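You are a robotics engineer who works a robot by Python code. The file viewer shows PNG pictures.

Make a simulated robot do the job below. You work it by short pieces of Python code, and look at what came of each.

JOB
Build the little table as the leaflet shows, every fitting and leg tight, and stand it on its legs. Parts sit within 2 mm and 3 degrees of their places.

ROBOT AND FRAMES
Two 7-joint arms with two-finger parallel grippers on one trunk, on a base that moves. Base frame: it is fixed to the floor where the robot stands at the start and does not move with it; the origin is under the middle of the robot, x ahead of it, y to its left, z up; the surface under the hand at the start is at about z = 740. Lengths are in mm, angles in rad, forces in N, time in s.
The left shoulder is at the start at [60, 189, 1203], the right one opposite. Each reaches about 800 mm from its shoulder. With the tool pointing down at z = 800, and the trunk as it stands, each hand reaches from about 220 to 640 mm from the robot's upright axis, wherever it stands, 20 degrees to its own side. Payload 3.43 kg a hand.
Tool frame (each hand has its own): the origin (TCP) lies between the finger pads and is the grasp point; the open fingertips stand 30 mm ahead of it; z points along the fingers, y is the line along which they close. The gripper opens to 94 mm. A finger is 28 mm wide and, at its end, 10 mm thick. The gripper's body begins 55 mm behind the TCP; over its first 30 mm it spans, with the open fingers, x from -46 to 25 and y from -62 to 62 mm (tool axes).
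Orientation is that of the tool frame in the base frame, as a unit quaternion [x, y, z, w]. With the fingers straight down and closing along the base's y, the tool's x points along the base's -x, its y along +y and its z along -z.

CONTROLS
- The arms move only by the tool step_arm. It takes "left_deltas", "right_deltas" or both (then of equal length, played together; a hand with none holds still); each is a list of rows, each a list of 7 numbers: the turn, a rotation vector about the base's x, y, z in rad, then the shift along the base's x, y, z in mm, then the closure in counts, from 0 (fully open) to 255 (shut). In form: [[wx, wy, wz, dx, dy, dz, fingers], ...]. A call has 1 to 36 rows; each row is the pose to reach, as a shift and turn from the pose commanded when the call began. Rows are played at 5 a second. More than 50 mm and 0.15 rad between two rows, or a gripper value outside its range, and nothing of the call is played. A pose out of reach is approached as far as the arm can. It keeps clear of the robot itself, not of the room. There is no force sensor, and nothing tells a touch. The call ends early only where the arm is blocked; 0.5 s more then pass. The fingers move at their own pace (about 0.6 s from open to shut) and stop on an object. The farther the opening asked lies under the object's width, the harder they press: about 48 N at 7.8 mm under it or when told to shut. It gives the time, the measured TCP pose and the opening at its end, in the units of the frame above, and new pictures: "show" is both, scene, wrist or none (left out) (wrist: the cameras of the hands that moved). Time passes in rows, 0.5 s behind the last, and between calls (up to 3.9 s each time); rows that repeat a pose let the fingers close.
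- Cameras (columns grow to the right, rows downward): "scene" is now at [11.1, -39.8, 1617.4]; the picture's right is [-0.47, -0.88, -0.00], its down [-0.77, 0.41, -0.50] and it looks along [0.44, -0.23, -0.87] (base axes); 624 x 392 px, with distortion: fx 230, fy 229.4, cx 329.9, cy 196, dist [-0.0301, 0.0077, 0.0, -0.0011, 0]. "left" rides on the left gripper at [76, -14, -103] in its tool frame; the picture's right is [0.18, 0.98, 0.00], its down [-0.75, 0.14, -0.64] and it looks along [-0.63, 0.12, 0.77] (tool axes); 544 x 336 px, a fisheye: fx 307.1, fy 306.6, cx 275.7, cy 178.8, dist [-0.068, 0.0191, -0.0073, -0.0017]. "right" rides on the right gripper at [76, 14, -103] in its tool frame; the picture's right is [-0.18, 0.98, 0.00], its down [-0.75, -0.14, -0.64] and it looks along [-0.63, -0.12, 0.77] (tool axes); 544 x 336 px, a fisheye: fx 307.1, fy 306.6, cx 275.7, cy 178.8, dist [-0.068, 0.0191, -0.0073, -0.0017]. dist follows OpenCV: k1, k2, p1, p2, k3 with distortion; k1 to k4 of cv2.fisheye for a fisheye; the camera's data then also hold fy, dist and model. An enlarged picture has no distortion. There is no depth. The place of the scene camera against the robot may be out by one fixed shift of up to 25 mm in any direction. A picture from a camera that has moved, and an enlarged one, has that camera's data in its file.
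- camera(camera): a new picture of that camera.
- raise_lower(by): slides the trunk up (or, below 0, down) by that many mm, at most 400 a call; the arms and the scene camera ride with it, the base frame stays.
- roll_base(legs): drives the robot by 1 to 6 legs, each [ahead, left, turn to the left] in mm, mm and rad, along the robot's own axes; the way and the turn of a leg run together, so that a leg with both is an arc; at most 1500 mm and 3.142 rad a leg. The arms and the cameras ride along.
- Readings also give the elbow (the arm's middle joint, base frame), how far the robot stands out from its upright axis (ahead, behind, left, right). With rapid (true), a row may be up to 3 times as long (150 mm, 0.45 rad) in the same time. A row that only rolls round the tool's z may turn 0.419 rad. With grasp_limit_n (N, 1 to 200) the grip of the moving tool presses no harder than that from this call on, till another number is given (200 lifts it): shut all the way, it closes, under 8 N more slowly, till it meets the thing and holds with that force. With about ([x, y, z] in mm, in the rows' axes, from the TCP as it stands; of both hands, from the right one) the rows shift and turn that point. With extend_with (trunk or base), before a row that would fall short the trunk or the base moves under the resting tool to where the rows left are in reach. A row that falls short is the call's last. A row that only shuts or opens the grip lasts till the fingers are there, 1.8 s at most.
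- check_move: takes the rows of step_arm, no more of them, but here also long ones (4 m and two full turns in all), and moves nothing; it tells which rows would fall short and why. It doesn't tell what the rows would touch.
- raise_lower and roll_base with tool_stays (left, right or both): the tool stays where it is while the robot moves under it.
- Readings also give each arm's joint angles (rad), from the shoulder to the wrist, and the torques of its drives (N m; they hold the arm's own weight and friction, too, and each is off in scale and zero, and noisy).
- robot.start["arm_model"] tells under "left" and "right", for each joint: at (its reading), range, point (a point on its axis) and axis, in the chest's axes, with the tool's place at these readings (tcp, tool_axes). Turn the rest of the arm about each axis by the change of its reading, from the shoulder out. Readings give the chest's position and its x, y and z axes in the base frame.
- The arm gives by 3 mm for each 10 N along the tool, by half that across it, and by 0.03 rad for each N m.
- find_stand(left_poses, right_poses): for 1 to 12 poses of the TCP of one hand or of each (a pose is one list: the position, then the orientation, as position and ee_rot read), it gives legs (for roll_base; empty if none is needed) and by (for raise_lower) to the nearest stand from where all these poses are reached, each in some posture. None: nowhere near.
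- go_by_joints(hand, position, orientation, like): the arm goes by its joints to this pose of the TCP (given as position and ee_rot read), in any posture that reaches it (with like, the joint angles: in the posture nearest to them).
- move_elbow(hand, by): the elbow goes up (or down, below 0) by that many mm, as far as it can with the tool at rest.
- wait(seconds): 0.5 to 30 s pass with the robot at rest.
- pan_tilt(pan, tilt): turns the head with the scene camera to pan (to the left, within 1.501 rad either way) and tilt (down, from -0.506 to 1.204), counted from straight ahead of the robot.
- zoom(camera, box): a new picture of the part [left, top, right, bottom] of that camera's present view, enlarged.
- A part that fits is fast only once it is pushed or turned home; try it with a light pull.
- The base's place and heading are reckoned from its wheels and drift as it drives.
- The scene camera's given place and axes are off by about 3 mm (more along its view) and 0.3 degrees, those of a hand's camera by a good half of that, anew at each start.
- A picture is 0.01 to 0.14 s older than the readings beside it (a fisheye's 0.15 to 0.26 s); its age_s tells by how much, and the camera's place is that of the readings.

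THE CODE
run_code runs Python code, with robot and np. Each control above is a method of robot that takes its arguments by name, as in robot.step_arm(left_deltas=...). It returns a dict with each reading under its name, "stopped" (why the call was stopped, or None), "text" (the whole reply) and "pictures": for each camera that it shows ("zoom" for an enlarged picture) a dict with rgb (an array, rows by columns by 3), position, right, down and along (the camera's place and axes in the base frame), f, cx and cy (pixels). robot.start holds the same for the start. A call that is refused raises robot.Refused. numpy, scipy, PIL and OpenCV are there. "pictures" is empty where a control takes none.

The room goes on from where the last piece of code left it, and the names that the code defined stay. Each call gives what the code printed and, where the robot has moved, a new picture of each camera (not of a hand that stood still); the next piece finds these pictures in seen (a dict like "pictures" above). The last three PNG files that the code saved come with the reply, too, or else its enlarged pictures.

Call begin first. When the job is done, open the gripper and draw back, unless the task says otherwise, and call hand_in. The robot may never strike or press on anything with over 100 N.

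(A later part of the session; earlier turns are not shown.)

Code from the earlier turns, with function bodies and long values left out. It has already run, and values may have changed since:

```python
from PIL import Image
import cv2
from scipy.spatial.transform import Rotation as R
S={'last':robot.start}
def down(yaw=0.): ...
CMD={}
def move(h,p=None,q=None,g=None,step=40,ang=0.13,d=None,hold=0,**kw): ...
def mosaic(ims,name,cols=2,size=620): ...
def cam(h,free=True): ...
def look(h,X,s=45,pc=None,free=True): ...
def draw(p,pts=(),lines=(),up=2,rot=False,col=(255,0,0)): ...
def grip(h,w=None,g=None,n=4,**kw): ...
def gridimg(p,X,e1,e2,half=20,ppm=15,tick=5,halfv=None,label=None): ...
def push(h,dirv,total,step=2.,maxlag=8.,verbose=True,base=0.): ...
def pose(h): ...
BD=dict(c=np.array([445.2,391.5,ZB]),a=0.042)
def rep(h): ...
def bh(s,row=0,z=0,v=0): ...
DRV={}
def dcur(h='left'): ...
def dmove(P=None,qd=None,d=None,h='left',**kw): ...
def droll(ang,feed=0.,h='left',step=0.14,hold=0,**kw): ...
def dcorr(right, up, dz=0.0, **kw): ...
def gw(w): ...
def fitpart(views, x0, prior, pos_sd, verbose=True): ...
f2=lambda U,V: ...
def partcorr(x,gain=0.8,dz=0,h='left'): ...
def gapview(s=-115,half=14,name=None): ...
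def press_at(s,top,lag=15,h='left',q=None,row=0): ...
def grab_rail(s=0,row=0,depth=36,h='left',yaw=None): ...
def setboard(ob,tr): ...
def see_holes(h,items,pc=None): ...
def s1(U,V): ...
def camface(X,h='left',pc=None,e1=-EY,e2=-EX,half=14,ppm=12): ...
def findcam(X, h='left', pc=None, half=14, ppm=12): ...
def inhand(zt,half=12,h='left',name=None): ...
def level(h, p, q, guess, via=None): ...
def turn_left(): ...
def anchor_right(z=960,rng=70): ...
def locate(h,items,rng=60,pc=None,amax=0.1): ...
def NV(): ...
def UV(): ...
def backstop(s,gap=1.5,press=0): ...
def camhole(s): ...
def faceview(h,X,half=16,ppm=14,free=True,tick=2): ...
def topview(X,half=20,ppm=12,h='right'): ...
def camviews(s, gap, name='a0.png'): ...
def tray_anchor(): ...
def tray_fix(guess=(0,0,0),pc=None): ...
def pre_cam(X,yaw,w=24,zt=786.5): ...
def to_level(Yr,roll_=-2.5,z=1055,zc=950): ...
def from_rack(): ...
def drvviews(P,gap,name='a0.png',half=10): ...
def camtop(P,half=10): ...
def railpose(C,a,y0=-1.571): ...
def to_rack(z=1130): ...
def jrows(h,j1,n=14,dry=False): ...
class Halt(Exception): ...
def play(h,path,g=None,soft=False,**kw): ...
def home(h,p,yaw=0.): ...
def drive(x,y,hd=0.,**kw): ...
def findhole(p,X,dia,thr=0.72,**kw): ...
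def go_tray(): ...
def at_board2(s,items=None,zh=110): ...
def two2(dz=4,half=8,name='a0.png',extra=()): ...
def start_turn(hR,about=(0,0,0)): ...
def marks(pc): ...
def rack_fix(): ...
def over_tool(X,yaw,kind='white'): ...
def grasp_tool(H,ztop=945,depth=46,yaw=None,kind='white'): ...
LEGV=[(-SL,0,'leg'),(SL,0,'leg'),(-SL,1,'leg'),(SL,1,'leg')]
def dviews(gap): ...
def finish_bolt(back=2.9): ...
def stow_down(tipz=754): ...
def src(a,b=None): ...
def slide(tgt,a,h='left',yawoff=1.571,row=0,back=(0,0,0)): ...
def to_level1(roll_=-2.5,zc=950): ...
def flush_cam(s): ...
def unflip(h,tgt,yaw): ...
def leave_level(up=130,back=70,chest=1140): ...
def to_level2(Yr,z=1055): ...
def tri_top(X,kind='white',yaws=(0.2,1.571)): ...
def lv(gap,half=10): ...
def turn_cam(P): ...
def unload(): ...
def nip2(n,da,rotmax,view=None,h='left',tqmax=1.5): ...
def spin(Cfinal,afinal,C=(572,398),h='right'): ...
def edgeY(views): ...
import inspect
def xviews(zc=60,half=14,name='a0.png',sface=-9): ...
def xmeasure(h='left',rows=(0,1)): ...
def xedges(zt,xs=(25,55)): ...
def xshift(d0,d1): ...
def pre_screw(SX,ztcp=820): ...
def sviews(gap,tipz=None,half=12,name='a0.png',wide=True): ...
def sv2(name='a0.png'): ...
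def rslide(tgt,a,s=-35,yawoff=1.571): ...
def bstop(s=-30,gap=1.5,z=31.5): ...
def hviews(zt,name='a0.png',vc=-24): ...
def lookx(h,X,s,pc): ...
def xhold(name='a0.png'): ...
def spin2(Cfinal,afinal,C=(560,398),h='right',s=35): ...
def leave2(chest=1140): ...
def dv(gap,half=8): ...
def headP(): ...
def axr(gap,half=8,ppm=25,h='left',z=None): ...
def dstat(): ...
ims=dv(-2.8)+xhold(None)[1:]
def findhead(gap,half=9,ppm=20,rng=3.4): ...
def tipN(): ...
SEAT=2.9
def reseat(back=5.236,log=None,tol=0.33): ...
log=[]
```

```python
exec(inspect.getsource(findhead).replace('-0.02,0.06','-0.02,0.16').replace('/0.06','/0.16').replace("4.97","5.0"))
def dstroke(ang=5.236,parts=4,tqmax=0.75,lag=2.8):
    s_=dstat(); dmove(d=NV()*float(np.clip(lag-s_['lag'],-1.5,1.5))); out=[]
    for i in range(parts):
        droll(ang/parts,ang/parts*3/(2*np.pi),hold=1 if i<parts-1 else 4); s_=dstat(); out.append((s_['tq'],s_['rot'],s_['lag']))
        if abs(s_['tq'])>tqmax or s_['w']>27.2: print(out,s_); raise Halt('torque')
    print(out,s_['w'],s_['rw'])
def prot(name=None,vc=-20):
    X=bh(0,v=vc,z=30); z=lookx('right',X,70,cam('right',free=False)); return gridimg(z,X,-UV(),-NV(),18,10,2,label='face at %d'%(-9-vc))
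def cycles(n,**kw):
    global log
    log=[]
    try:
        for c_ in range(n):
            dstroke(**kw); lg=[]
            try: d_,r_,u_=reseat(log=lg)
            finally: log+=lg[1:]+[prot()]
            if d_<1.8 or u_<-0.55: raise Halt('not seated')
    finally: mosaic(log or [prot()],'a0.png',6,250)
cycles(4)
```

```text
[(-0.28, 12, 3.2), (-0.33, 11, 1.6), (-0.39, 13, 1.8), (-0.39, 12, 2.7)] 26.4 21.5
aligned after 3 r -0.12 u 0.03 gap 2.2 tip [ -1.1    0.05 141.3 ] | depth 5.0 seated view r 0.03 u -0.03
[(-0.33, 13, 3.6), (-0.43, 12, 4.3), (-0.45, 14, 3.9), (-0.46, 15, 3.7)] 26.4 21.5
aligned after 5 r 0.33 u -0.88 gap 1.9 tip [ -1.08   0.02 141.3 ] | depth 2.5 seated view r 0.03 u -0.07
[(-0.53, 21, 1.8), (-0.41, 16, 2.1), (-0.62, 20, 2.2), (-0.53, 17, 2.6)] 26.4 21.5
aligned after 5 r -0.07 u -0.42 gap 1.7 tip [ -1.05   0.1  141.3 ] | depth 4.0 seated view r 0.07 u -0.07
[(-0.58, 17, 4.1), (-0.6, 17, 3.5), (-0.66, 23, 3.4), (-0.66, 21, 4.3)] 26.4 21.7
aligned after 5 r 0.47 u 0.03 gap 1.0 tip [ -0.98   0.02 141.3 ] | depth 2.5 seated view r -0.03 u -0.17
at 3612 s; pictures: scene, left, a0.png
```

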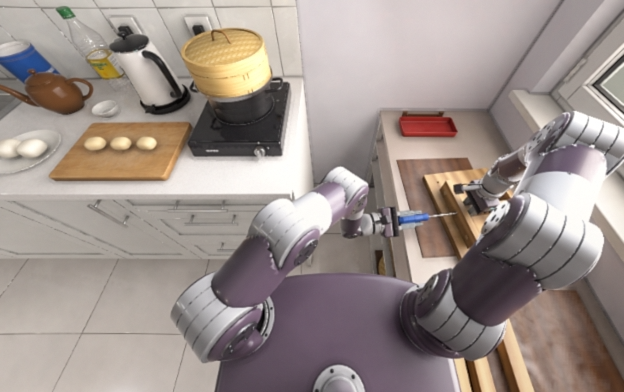

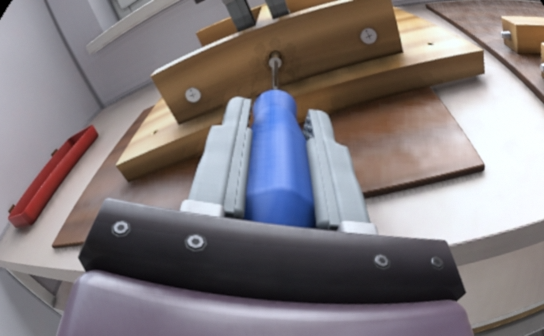

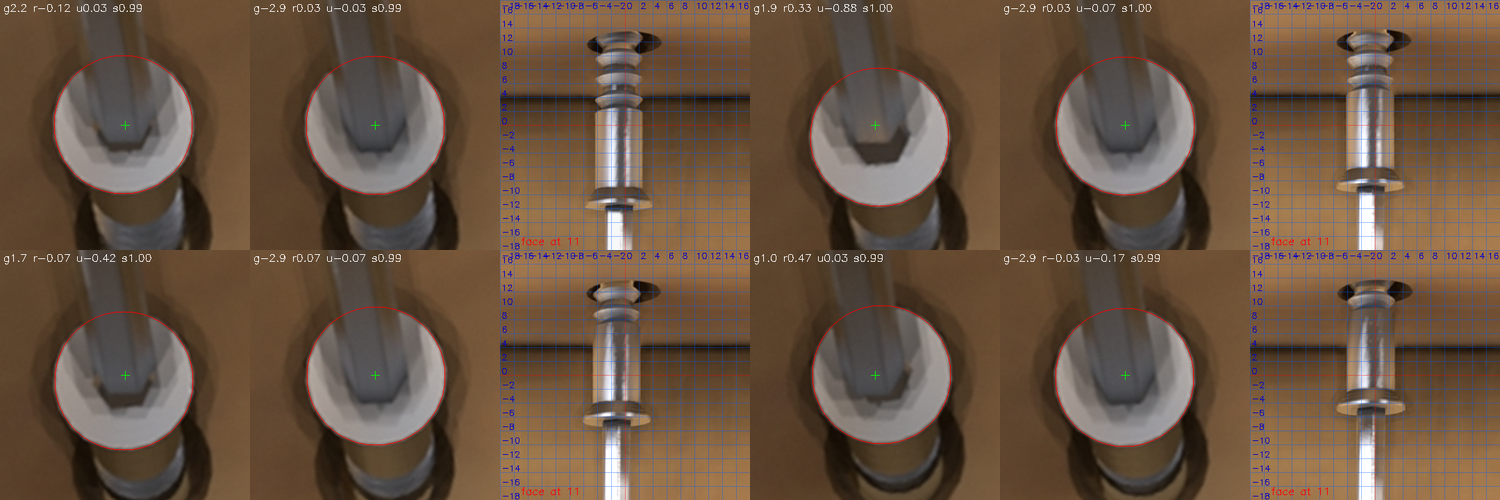

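```python
exec(inspect.getsource(reseat).replace('tol=0.33','tol=0.5').replace('range(6)','range(4)').replace('droll(-0.012)','un=dstat()["rot"]/1000+0.004; droll(-un)').replace('back-0.012','back-un+0.012'))
def rstat():
    e=pose('right')[0]-CMD['right'][0]; rv=(pose('right')[1]*CMD['right'][1].inv()).as_rotvec()
    return 'right errNUZ %s tiltN %d w %.1f'%(np.round([e@NV(),e@UV(),e[2]],1),rv@NV()*1000,S['last']['right_grip_width'])
def dstroke(ang=5.236,parts=4,tqmax=0.75,lag=2.8,wmax=27.6):
    s_=dstat(); dmove(d=NV()*float(np.clip(lag-s_['lag'],-1.5,1.5))); out=[]
    for i in range(parts):
        droll(ang/parts,ang/parts*3/(2*np.pi),hold=1 if i<parts-1 else 4); s_=dstat(); out.append((s_['tq'],s_['rot'],s_['lag'],s_['w']))
        if abs(s_['tq'])>tqmax or s_['w']>wmax: print(out,s_,rstat()); raise Halt('torque')
    print(out,s_['j7'],rstat())
cycles(2,tqmax=1.2)
```

```text
[(-0.6, 15, 1.8, 26.4), (-0.69, 14, 2.0, 26.4), (-0.81, 15, 1.5, 26.4), (-0.71, 13, 2.5, 26.4)] -2.496 right errNUZ [ 0.7  0.6 -0.3] tiltN 17 w 21.8
aligned after 1 r -0.23 u 0.07 gap 1.1 tip [ -0.8  -0.  141.3] | depth 2.3 seated view r -0.03 u -0.03
[(-0.74, 16, 1.2, 26.4), (-0.82, 16, 1.3, 26.4), (-0.74, 14, 2.0, 26.4), (-0.81, 18, 1.5, 26.4)] -2.478 right errNUZ [ 0.7  0.  -0.3] tiltN 17 w 21.8
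aligned after 2 r -0.12 u -0.42 gap 1.1 tip [ -0.68  -0.08 141.3 ] | depth 2.0 seated view r -0.07 u -0.03
at 3656 s; pictures: scene, left, a0.png
```

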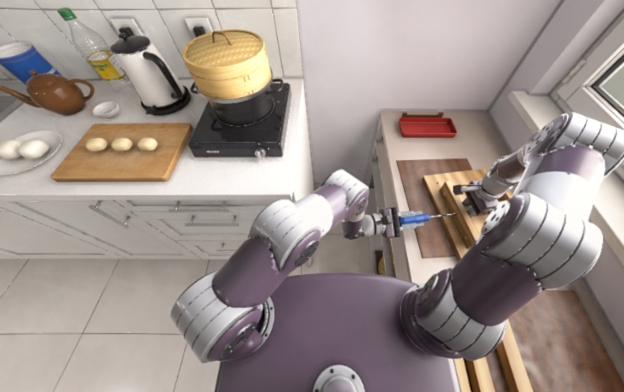

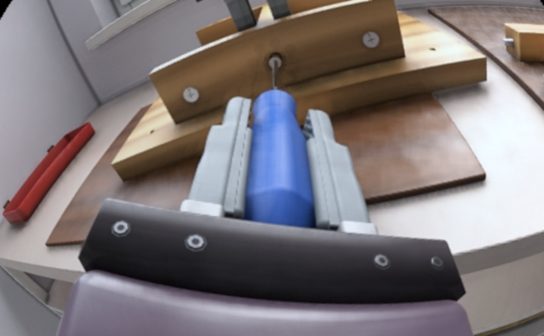

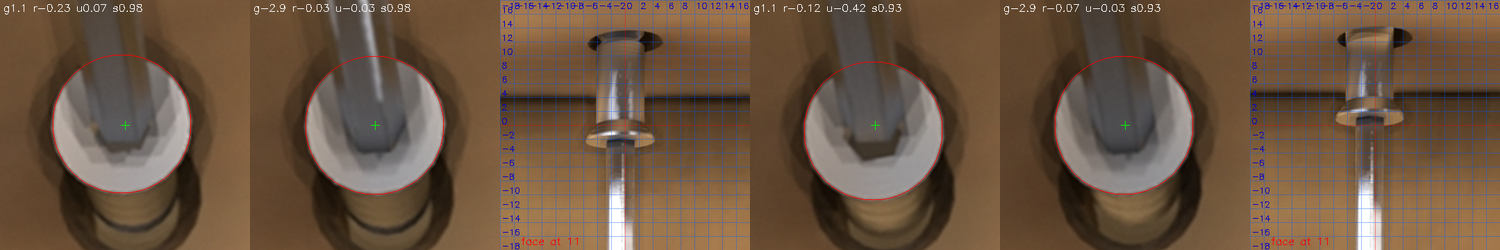

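```python
cycles(3,tqmax=1.25)
```

```text
[(-0.86, 25, 2.2, 26.4), (-0.9, 23, 2.1, 26.4), (-0.92, 24, 2.0, 26.4), (-0.89, 19, 2.1, 26.4)] -2.463 right errNUZ [ 0.7 -0.1 -0.2] tiltN 19 w 21.9
aligned after 3 r 0.68 u 0.47 gap 2.8 tip [ -0.6  -0.1 141.3] | depth 4.1 seated view r -0.07 u -0.23
[(-0.89, 15, 0.9, 26.4), (-0.9, 3, 1.0, 26.4), (-0.94, 6, 0.8, 26.4), (-1.02, -2, 1.7, 26.4)] -2.473 right errNUZ [ 2.6 -0.  -1.8] tiltN 23 w 21.9
aligned after 2 r -0.12 u 0.42 gap 1.1 tip [ -0.78   0.07 141.3 ] | depth 1.5 seated view r -0.03 u -0.03
Traceback (most recent call last):
  File "code395", line 1, in <module>
    cycles(3,tqmax=1.25)
    ~~~~~~^^^^^^^^^^^^^^
  File "code393", line 18, in cycles
    if d_<1.8 or u_<-0.55: raise Halt('not seated')
                           ^^^^^^^^^^^^^^^^^^^^^^^^
Halt: not seated
at 3703 s; pictures: scene, left, a0.png
```

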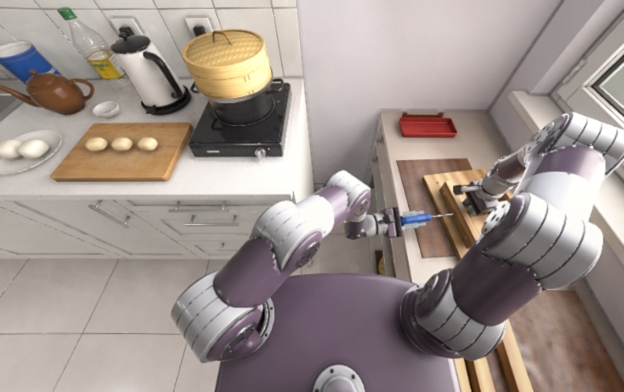

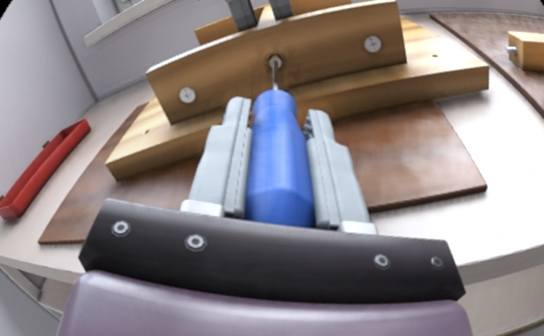

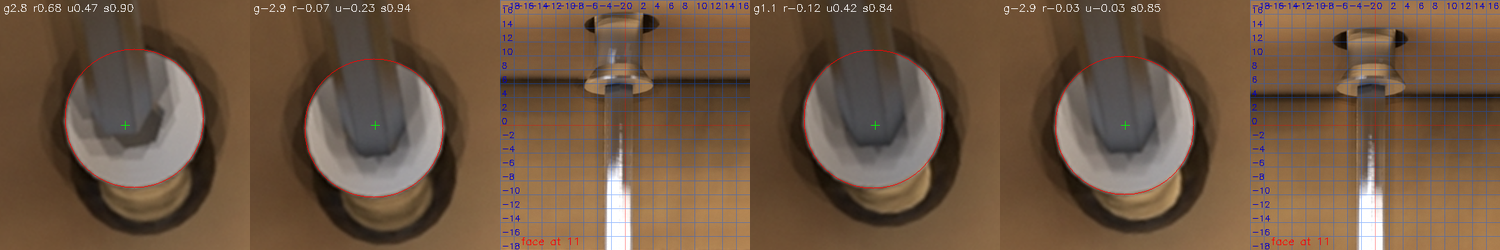

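```python
exec(inspect.getsource(cycles).replace("d_<1.8 or u_<-0.55","d_<1.0 or np.hypot(r_,u_)>0.55"))
cycles(2,tqmax=1.35)
mosaic(xhold(None),'a1.png',3,480); print(rstat(),dstat())
```

```text
[(-0.96, 28, 3.7, 26.4), (-1.1, 31, 2.6, 26.4), (-1.1, 29, 3.2, 26.4), (-1.06, 28, 2.4, 26.4)] -2.431 right errNUZ [ 0.8  0.8 -0.5] tiltN 23 w 21.9
aligned after 1 r 0.12 u 0.03 gap 1.8 tip [ -0.7    0.15 141.3 ] | depth 2.1 seated view r 0.07 u -0.17
[(-1.06, 35, 2.7, 26.4), (-1.07, 30, 3.5, 26.4), (-1.19, 36, 2.6, 26.4), (-1.17, 34, 3.3, 26.4)] -2.414 right errNUZ [ 1.5 -0.3 -1.3] tiltN 26 w 21.9
aligned after 3 r 0.03 u -0.53 gap 1.3 tip [ -0.58   0.07 141.3 ] | depth 0.6 seated view r 1.57 u -0.97
Traceback (most recent call last):
  File "code396", line 2, in <module>
    cycles(2,tqmax=1.35)
    ~~~~~~^^^^^^^^^^^^^^
Halt: not seated
at 3748 s; pictures: scene, a0.png
```

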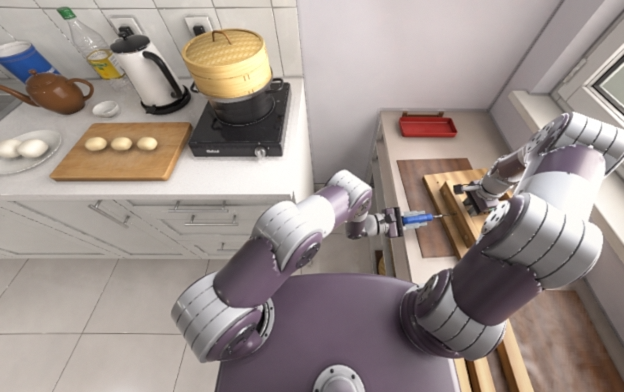

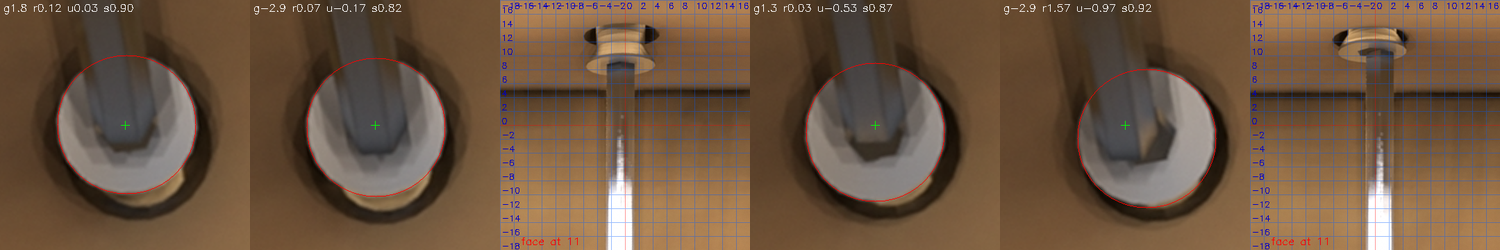

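```python
def seat(headN,log,tol=0.45,n=5):
    for k in range(n):
        gap=headN-tipN(); r_,u_,sc,o=findhead(gap)
        if sc<0.3: log.append(o); raise Halt('head not clear')
        if k and np.hypot(r_,u_)<tol: break
        dcorr(r_*0.75,u_*0.75,(gap-1.6) if k==0 else float(np.clip(gap-1.6,-0.4,0.4))*(abs(gap-1.6)>0.9),step=4)
    log.append(o); print('aligned after',k,'r %.2f u %.2f gap %.1f'%(r_,u_,gap),end=' | ')
    dmove(d=NV()*(gap+SEAT+2.6),step=1.0,hold=2)
    depth=tipN()-headN; r_,u_,sc,o=findhead(-SEAT); log.append(o)
    print('depth %.1f seated view r %.2f u %.2f'%(depth,r_,u_))
    return depth,r_,u_
hN=tipN()-0.3; dmove(d=-NV()*(dstat()['lag']+3.5),step=3,hold=2); log=[]
seat(hN,log); mosaic(log+xhold(None),'a0.png',3,420); print(rstat(),dstat())
```

```text
aligned after 2 r -0.17 u -0.23 gap 0.9 | depth 3.0 seated view r 0.07 u -0.72
right errNUZ [ 2.6  1.3 -1.4] tiltN 5 w 21.9 {'tq': 0.05, 'rot': 1, 'lag': 2.7, 'w': 26.6, 'j7': 2.754, 'rw': 21.9}
at 3753 s; pictures: scene, left, a0.png
```

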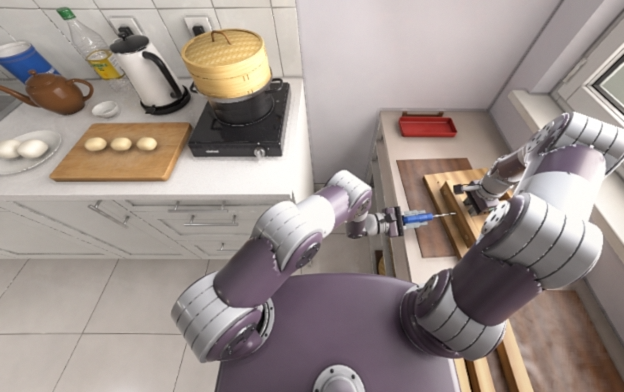

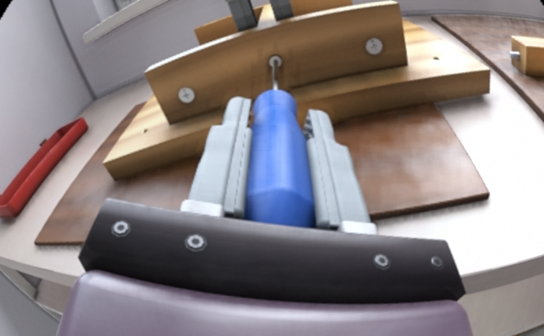

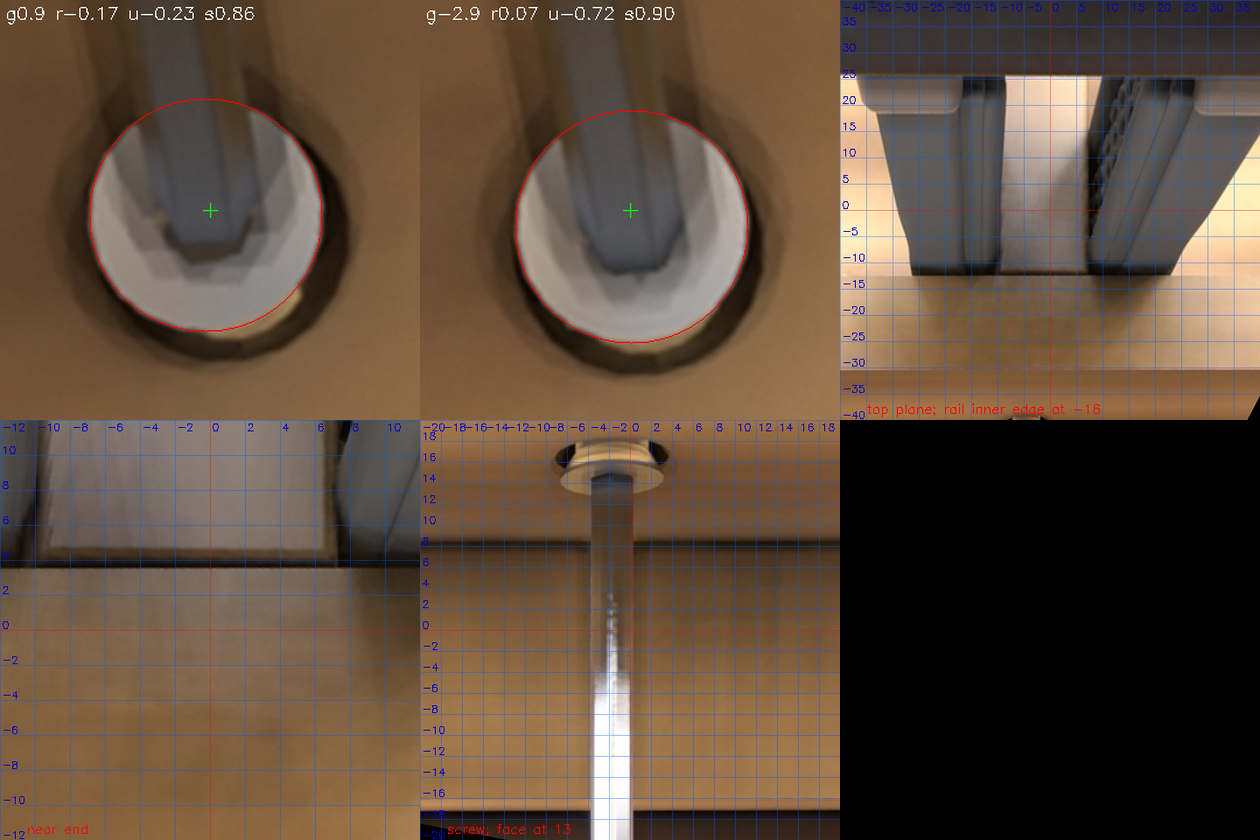

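```python
log=[]
for k in range(3):
    droll(-0.035,hold=3); r_,u_,sc,o=findhead(-SEAT); log.append(o); print(r_,u_,dstat(),round(tipN()-hN,1))
    if u_>-0.3: break
mosaic(log,'a0.png',3,420)
```

```text
0.025 -0.325 {'tq': -0.04, 'rot': -1, 'lag': 1.5, 'w': 26.6, 'j7': 2.789, 'rw': 21.4} 4.2
-0.025 -0.225 {'tq': -0.02, 'rot': 1, 'lag': 1.2, 'w': 26.6, 'j7': 2.824, 'rw': 21.4} 4.5
at 3755 s; pictures: scene, left, a0.png
```

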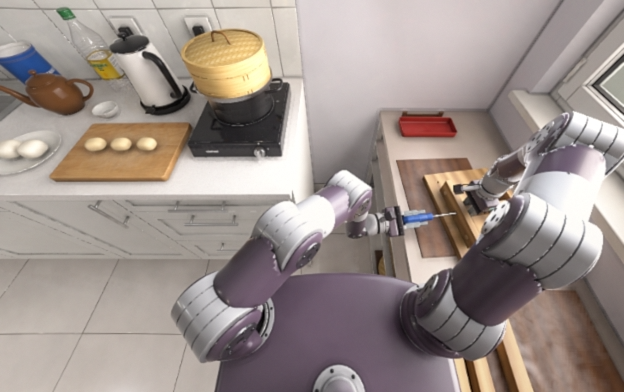

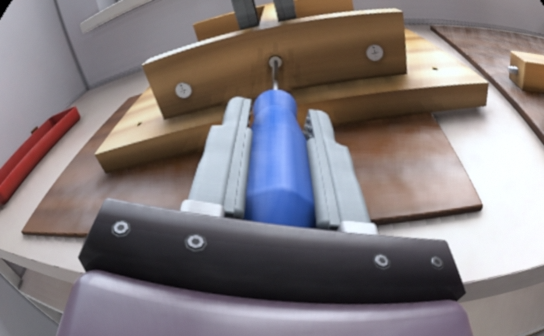

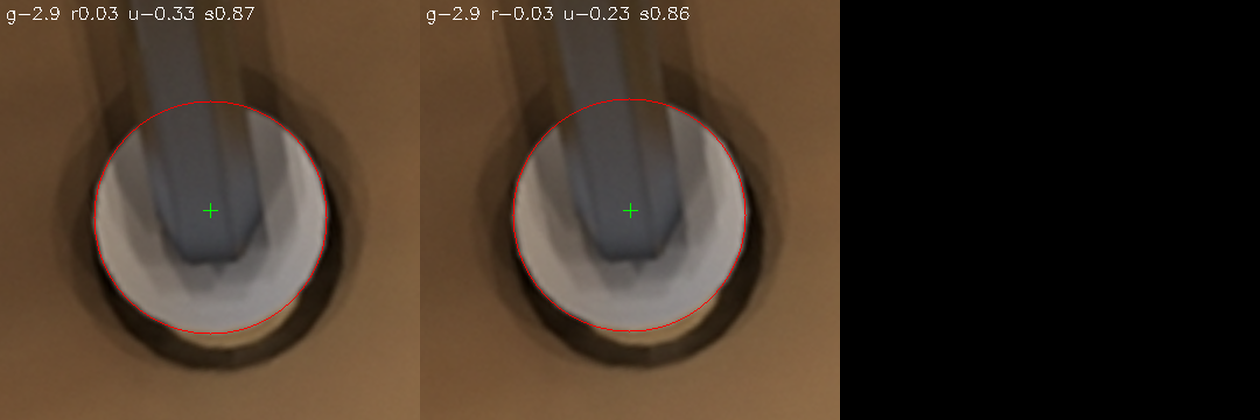

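```python
def rlean(da):
    p,q=CMD['right']; c=bh(0,v=26,z=30); Rr=R.from_rotvec(NV()*da); move('right',c+Rr.apply(p-c),Rr*q)
dmove(d=NV()*1.5); droll(0.25,0.1,hold=1); rlean(-0.022); print(dstat(),rstat()); ims=[]
for i in range(8):
    a_=0.7 if i<3 else 0.35
    droll(a_,a_*3/(2*np.pi),hold=2); s_=dstat(); print(i,s_,rstat()); ims.append(prot(vc=-12))
    if abs(s_['tq'])>1.4 or s_['w']>27.2 or s_['rot']>46: break
mosaic(ims,'a0.png',4,360)
```

```text
{'tq': -1.11, 'rot': 33, 'lag': 3.1, 'w': 26.6, 'j7': 2.608, 'rw': 22.0} right errNUZ [ 2.1  0.9 -1.3] tiltN 36 w 22.0
0 {'tq': -1.17, 'rot': 32, 'lag': 3.2, 'w': 26.6, 'j7': 1.918, 'rw': 22.3} right errNUZ [ 2.   1.  -1.3] tiltN 34 w 22.3
1 {'tq': -1.17, 'rot': 33, 'lag': 1.4, 'w': 26.6, 'j7': 1.218, 'rw': 22.3} right errNUZ [ 2.   1.  -1.4] tiltN 34 w 22.3
2 {'tq': -1.23, 'rot': 37, 'lag': 1.4, 'w': 26.6, 'j7': 0.524, 'rw': 22.3} right errNUZ [ 1.9  1.1 -1.4] tiltN 32 w 22.3
3 {'tq': -1.27, 'rot': 33, 'lag': 1.4, 'w': 26.6, 'j7': 0.176, 'rw': 22.3} right errNUZ [ 2.3  0.  -1.5] tiltN 36 w 22.3
4 {'tq': -1.24, 'rot': 37, 'lag': 2.8, 'w': 26.6, 'j7': -0.168, 'rw': 22.3} right errNUZ [ 2.3  0.2 -1.6] tiltN 37 w 22.3
5 {'tq': -1.28, 'rot': 35, 'lag': 2.9, 'w': 26.6, 'j7': -0.515, 'rw': 22.3} right errNUZ [ 2.3  0.1 -1.5] tiltN 34 w 22.3
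6 {'tq': -1.2, 'rot': 37, 'lag': 3.0, 'w': 26.6, 'j7': -0.862, 'rw': 22.3} right errNUZ [ 2.2  0.2 -1.6] tiltN 36 w 22.3
7 {'tq': -1.2, 'rot': 35, 'lag': 3.0, 'w': 26.6, 'j7': -1.206, 'rw': 22.3} right errNUZ [ 2.2 -0.  -1.5] tiltN 29 w 22.3
at 3768 s; pictures: scene, left, a0.png
```

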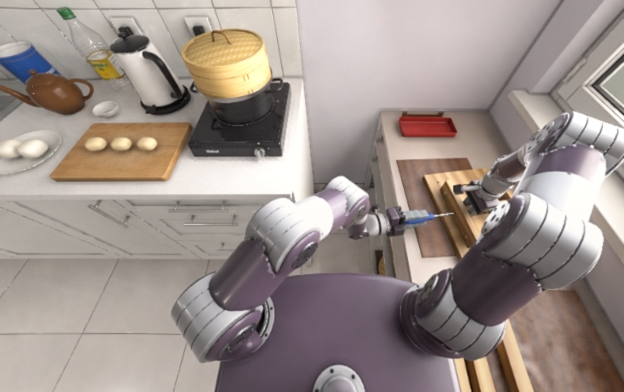

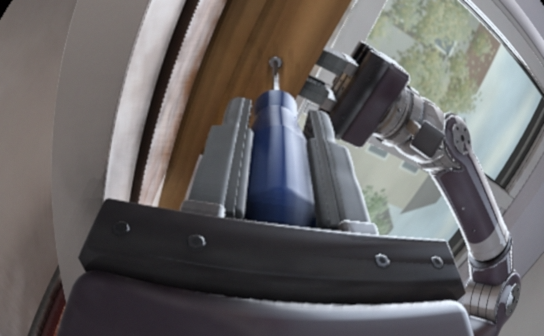

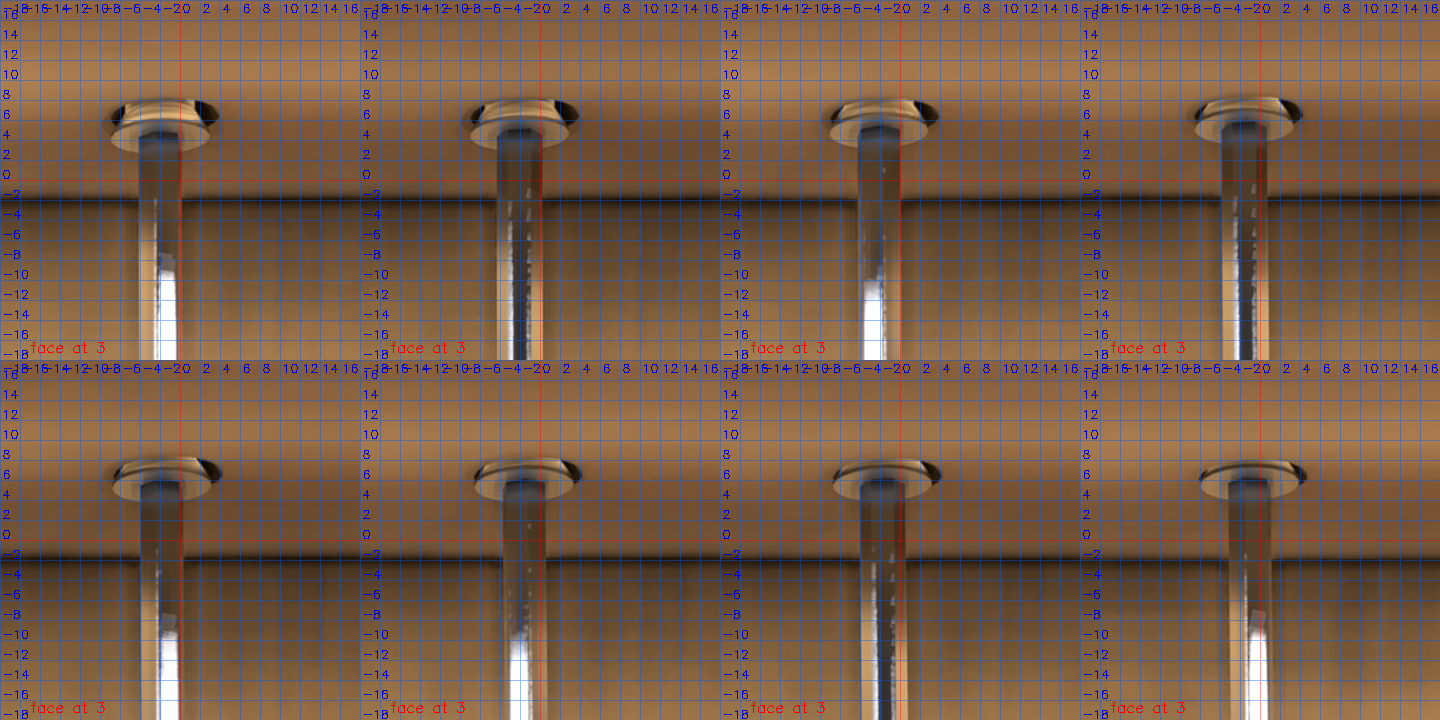

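```python
ims=[]
for i in range(9):
    a_=0.19
    droll(a_,a_*3/(2*np.pi),hold=2); s_=dstat(); print(i,s_,rstat()); ims.append(prot(vc=-12)[20:200,60:300])
    if abs(s_['tq'])>1.5 or s_['w']>27.2 or s_['rot']>48 or s_['j7']<-2.8: break
Image.fromarray(np.hstack(ims[-6:])).save('a0.png')
```

```text
0 {'tq': -1.31, 'rot': 34, 'lag': 3.0, 'w': 26.6, 'j7': -1.403, 'rw': 22.3} right errNUZ [ 2.2 -0.  -1.4] tiltN 29 w 22.3
1 {'tq': -1.28, 'rot': 40, 'lag': 2.3, 'w': 26.6, 'j7': -1.585, 'rw': 22.3} right errNUZ [ 2.2 -0.  -1.4] tiltN 28 w 22.3
2 {'tq': -1.3, 'rot': 34, 'lag': 2.3, 'w': 26.6, 'j7': -1.777, 'rw': 22.2} right errNUZ [ 2.2 -0.  -1.4] tiltN 31 w 22.2
3 {'tq': -0.99, 'rot': 31, 'lag': 2.2, 'w': 26.6, 'j7': -1.963, 'rw': 22.2} right errNUZ [ 2.2  0.1 -1.4] tiltN 31 w 22.2
4 {'tq': -1.02, 'rot': 31, 'lag': 2.2, 'w': 26.6, 'j7': -2.15, 'rw': 22.2} right errNUZ [ 2.3  0.1 -1.5] tiltN 30 w 22.2
5 {'tq': -1.65, 'rot': 38, 'lag': 2.2, 'w': 26.6, 'j7': -2.33, 'rw': 22.2} right errNUZ [ 2.2  0.1 -1.4] tiltN 31 w 22.2
at 3773 s; pictures: scene, left, a0.png
```

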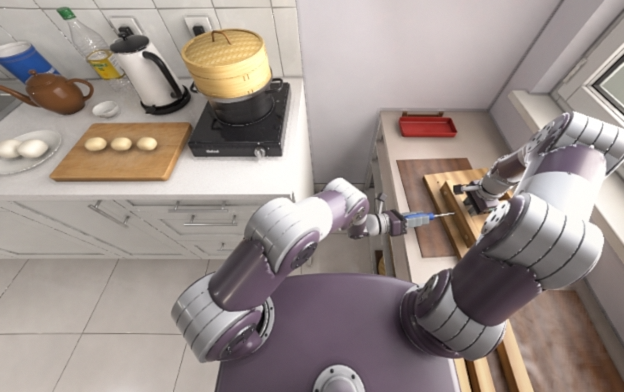

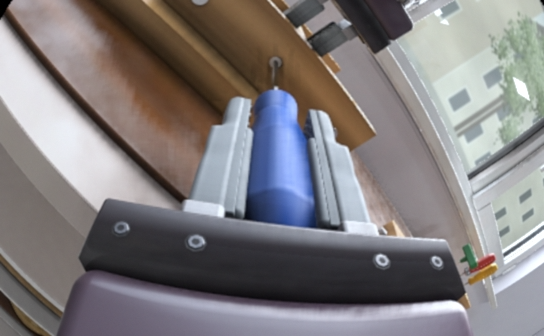

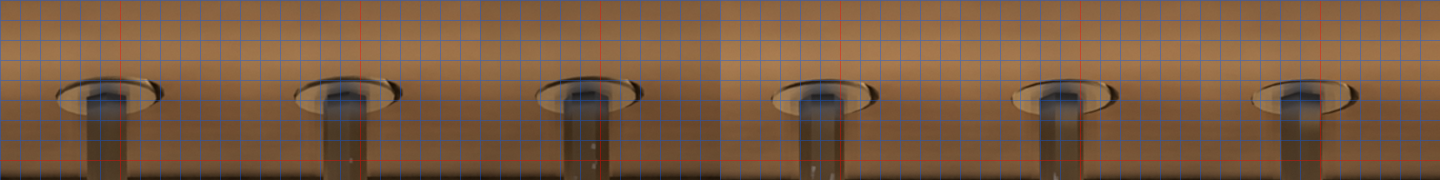

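```python
dmove(d=NV()*1.5); ims=[]
for i in range(10):
    droll(0.03,0.0,hold=2); s_=dstat(); print(i,s_,rstat()); ims.append(axr(-SEAT,6,25)[0])
    if abs(s_['tq'])>2.2 or s_['w']>28 or s_['rot']>66 or s_['j7']<-2.9: break
mosaic(ims,'a0.png',5,280)
```

```text
0 {'tq': -1.68, 'rot': 42, 'lag': 3.9, 'w': 26.9, 'j7': -2.356, 'rw': 22.2} right errNUZ [ 2.2  0.1 -1.4] tiltN 26 w 22.2
1 {'tq': -1.73, 'rot': 45, 'lag': 3.6, 'w': 26.9, 'j7': -2.381, 'rw': 22.3} right errNUZ [ 2.2  0.1 -1.4] tiltN 26 w 22.3
2 {'tq': -1.74, 'rot': 43, 'lag': 3.2, 'w': 26.9, 'j7': -2.414, 'rw': 22.3} right errNUZ [ 2.2  0.1 -1.4] tiltN 26 w 22.3
3 {'tq': -1.69, 'rot': 45, 'lag': 4.5, 'w': 26.9, 'j7': -2.442, 'rw': 22.3} right errNUZ [ 2.2  0.1 -1.5] tiltN 24 w 22.3
4 {'tq': -1.53, 'rot': 49, 'lag': 4.3, 'w': 26.9, 'j7': -2.464, 'rw': 22.3} right errNUZ [ 2.2  0.1 -1.5] tiltN 24 w 22.3
5 {'tq': -1.58, 'rot': 54, 'lag': 4.3, 'w': 27.0, 'j7': -2.489, 'rw': 22.3} right errNUZ [ 2.2 -0.  -1.5] tiltN 24 w 22.3
6 {'tq': -2.09, 'rot': 51, 'lag': 4.2, 'w': 27.0, 'j7': -2.519, 'rw': 22.3} right errNUZ [ 2.2  0.1 -1.5] tiltN 24 w 22.3
7 {'tq': -1.99, 'rot': 52, 'lag': 4.1, 'w': 27.2, 'j7': -2.55, 'rw': 22.3} right errNUZ [ 2.2 -0.  -1.5] tiltN 24 w 22.3
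8 {'tq': -2.26, 'rot': 61, 'lag': 4.1, 'w': 27.2, 'j7': -2.571, 'rw': 22.3} right errNUZ [ 2.2 -0.  -1.5] tiltN 24 w 22.3
at 3780 s; pictures: scene, left, a0.png
```

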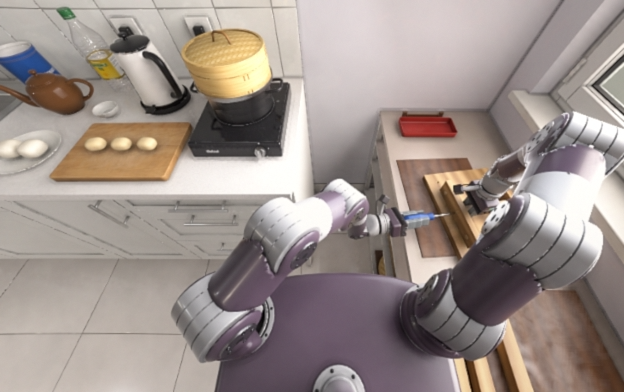

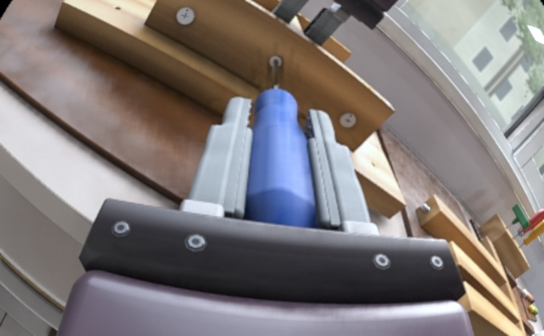

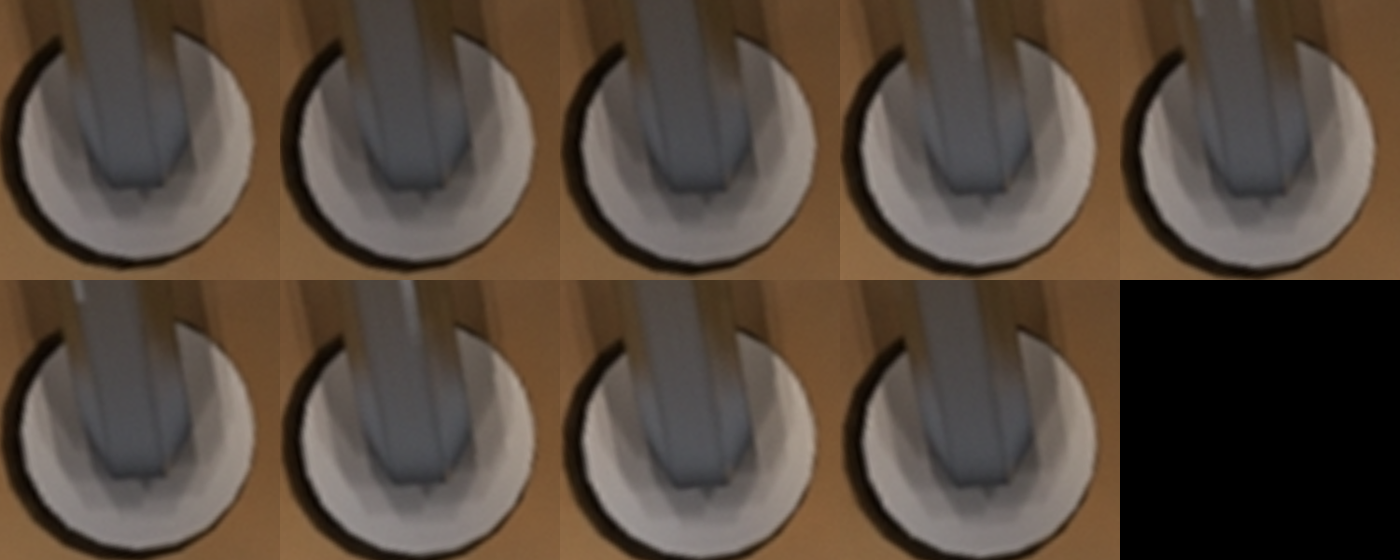

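```python
ims=[]
for i in range(9):
    droll(0.03,0.0,hold=2); s_=dstat(); print(i,s_,rstat()); ims.append(axr(-SEAT,6,25)[0])
    if abs(s_['tq'])>2.8 or s_['w']>28.3 or s_['rot']>85 or s_['j7']<-2.9: break
mosaic(ims,'a0.png',5,280)
```

```text
0 {'tq': -2.45, 'rot': 65, 'lag': 4.1, 'w': 27.1, 'j7': -2.599, 'rw': 22.3} right errNUZ [ 2.2 -0.  -1.5] tiltN 24 w 22.3
1 {'tq': -2.25, 'rot': 66, 'lag': 4.1, 'w': 27.1, 'j7': -2.627, 'rw': 22.3} right errNUZ [ 2.2 -0.  -1.5] tiltN 24 w 22.3
2 {'tq': -2.26, 'rot': 59, 'lag': 3.4, 'w': 27.2, 'j7': -2.662, 'rw': 22.3} right errNUZ [ 2.2 -0.  -1.5] tiltN 24 w 22.3
3 {'tq': -2.59, 'rot': 72, 'lag': 3.2, 'w': 27.2, 'j7': -2.677, 'rw': 22.3} right errNUZ [ 2.2 -0.  -1.5] tiltN 24 w 22.3
4 {'tq': -2.31, 'rot': 66, 'lag': 3.2, 'w': 26.9, 'j7': -2.712, 'rw': 22.4} right errNUZ [ 2.2 -0.1 -1.5] tiltN 24 w 22.4
5 {'tq': -2.23, 'rot': 71, 'lag': 3.2, 'w': 26.9, 'j7': -2.738, 'rw': 22.4} right errNUZ [ 2.2 -0.1 -1.5] tiltN 24 w 22.4
6 {'tq': -2.69, 'rot': 75, 'lag': 3.2, 'w': 26.9, 'j7': -2.765, 'rw': 22.4} right errNUZ [ 2.2 -0.1 -1.5] tiltN 26 w 22.4
7 {'tq': -2.9, 'rot': 76, 'lag': 3.1, 'w': 26.9, 'j7': -2.789, 'rw': 22.4} right errNUZ [ 2.2 -0.1 -1.5] tiltN 28 w 22.4
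at 3787 s; pictures: scene, left, a0.png
```

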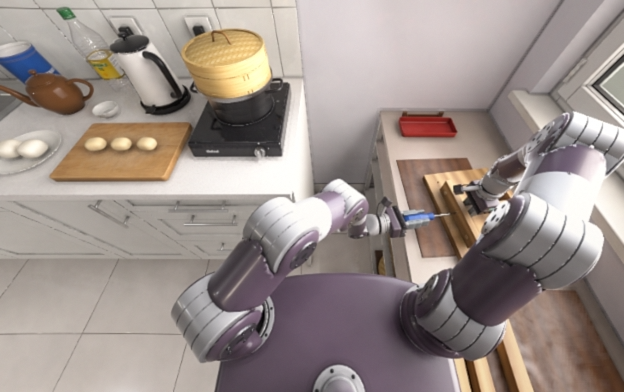

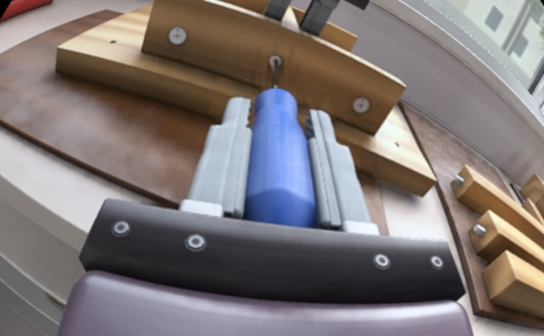

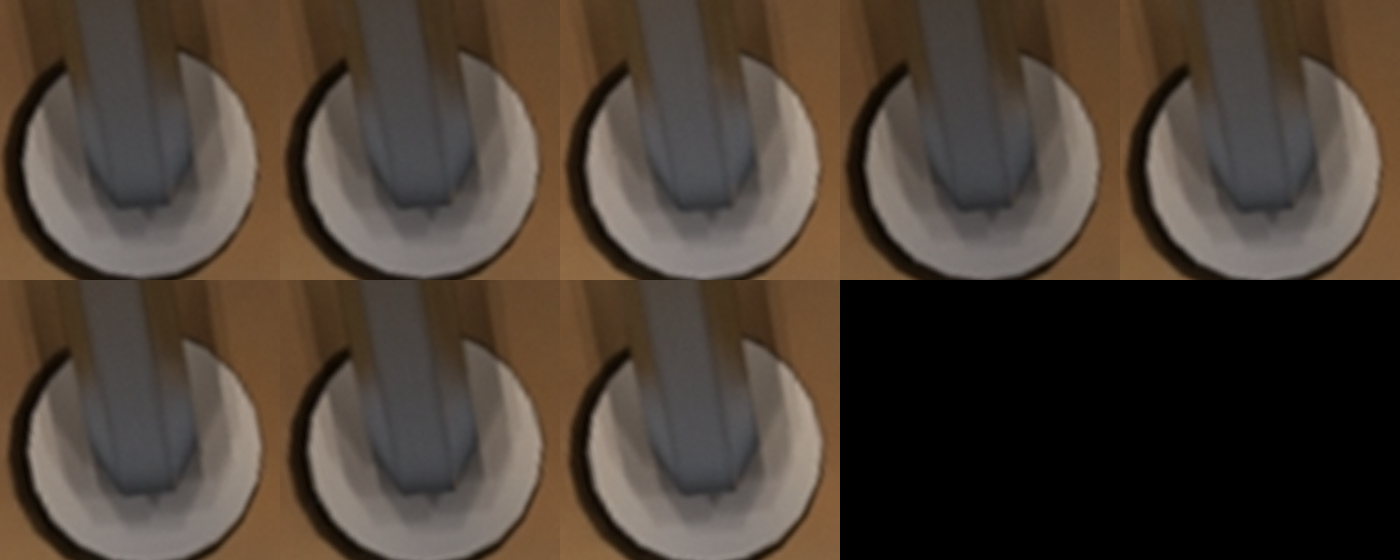

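```python
droll(-0.08,hold=1); rlean(0.022); print(dstat(),rstat())
r_,u_,sc,o=findhead(-SEAT); DRV['tip']=DRV['tip']+np.array([-u_,-r_,0]); print(DRV['tip'])
dmove(d=-NV()*12,step=4); dmove(d=-NV()*25,step=12,hold=2)
grip('right',42); move('right',d=NV()*5+[0,0,80],step=20)
move('right',bh(-14,v=20,z=200),down(BD['a']),g=gw(45),hold=4)
pc=cam('right'); ob,tr=see_holes('right',LEGV[:2],pc); print(np.round(np.array(ob)-np.array(tr),1))
if len(ob)>=2: setboard(ob,tr)
xmeasure('right')
a,z=faceview('left',bh(0,v=-9,z=30),half=12,ppm=18,free=False); z2=look('left',bh(0,v=9,z=60),70,free=False)
mosaic([a,np.array(draw(z2))],'a1.png',2,500)
```

```text
{'tq': -0.97, 'rot': 17, 'lag': 3.4, 'w': 27.4, 'j7': -2.77, 'rw': 22.4} right errNUZ [ 2.2  0.3 -1.5] tiltN 6 w 22.4
[  0.65  -0.15 141.3 ]
[[1.7 1.  0. ]
 [0.4 0.9 0. ]]
board [529.7 307.4 771.2] 0.1476 res 0.03
at 3794 s; pictures: scene, right, left, a0.png, a1.png
```

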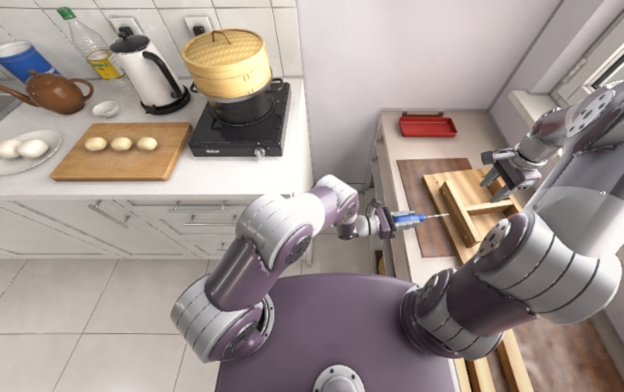

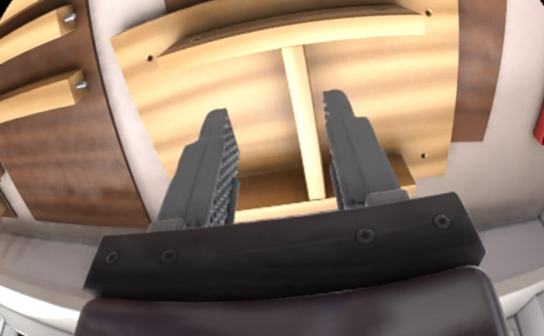

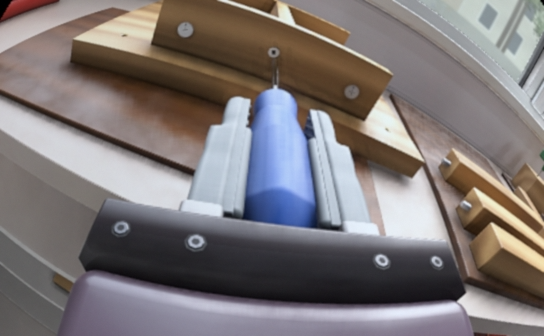

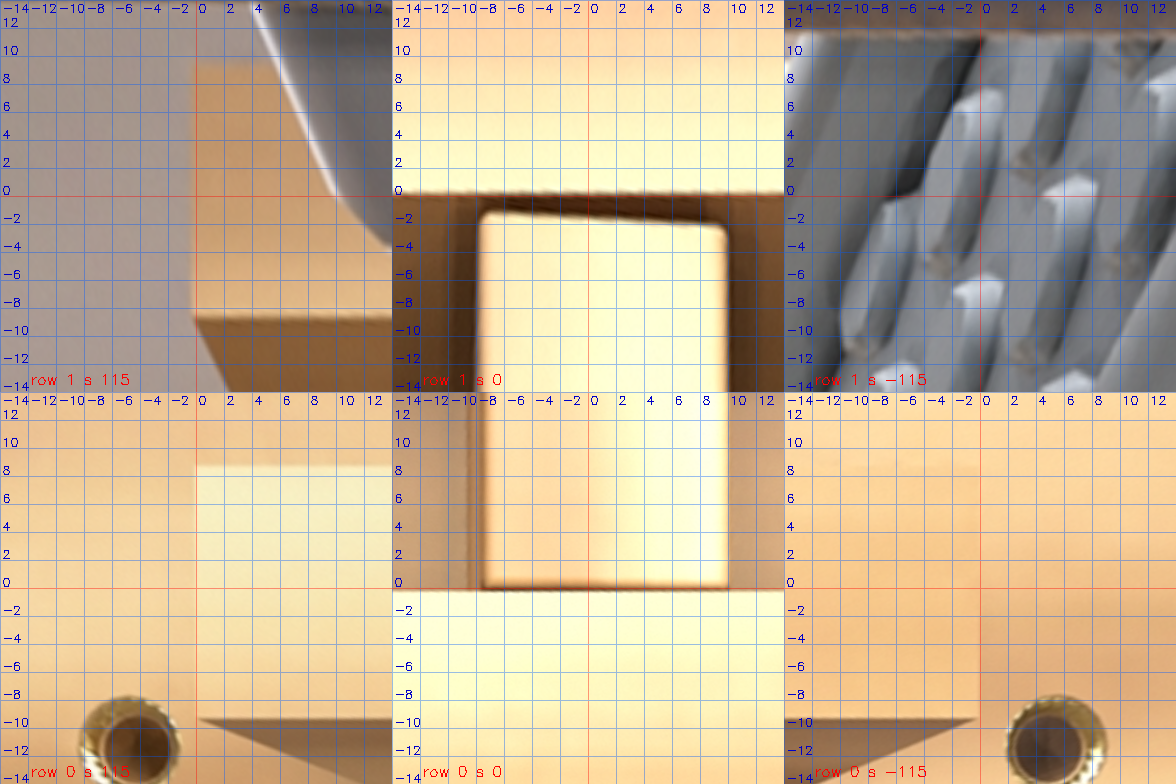

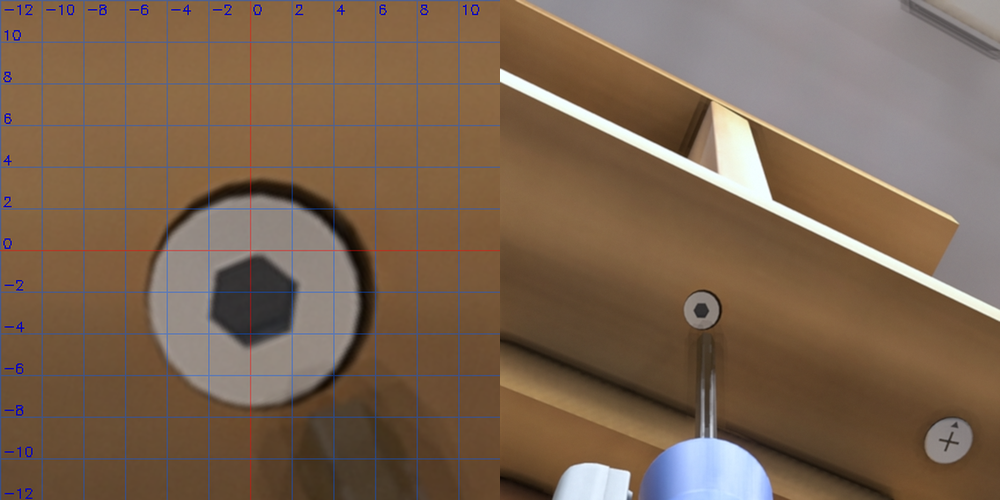

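```python
XG=bh(0,v=27.5,z=46)
move('right',XG+NV()*8+[0,0,70],down(BD['a']),g=gw(42),hold=1); move('right',XG+NV()*8,step=12); move('right',XG,step=4,hold=3); rep('right')
def xtilt():
    pc=cam('right',free=False); X=bh(0,v=9,z=59.5); z=lookx('right',X,45,pc); a=gridimg(z,X,-UV(),-NV(),14,20,1,halfv=5)
    X=bh(0,v=-9,z=30); z=lookx('right',X,45,pc); b_=gridimg(z,X,-UV(),-NV(),14,20,1,halfv=4)
    return np.vstack([a,b_])
i0=xtilt()
print(grip('right',g=255,n=6),rstat()); i1=xtilt()
hN=bh(0,v=-9)@NV()+0.5; log=[]
dmove(d=NV()*(hN-tipN()-6),step=10,hold=3); seat(hN,log); print(dstat())
Image.fromarray(np.hstack([i0,i1]+log)).save('a0.png')
```

```text
p [559.4 312.  817.4] err [2.5 0.6 0.2] rot(tool) [ 5. -3. -1.] j7 0.768 tq7 -0.08 w 42.2
22.3 right errNUZ [ 2.5 -0.4  0.2] tiltN 16 w 22.3
aligned after 4 r -0.47 u -0.82 gap 0.9 | depth 1.5 seated view r -0.07 u 0.28
{'tq': -0.61, 'rot': 13, 'lag': 4.3, 'w': 27.4, 'j7': -2.772, 'rw': 22.2}
at 3807 s; pictures: scene, right, left, a0.png
```

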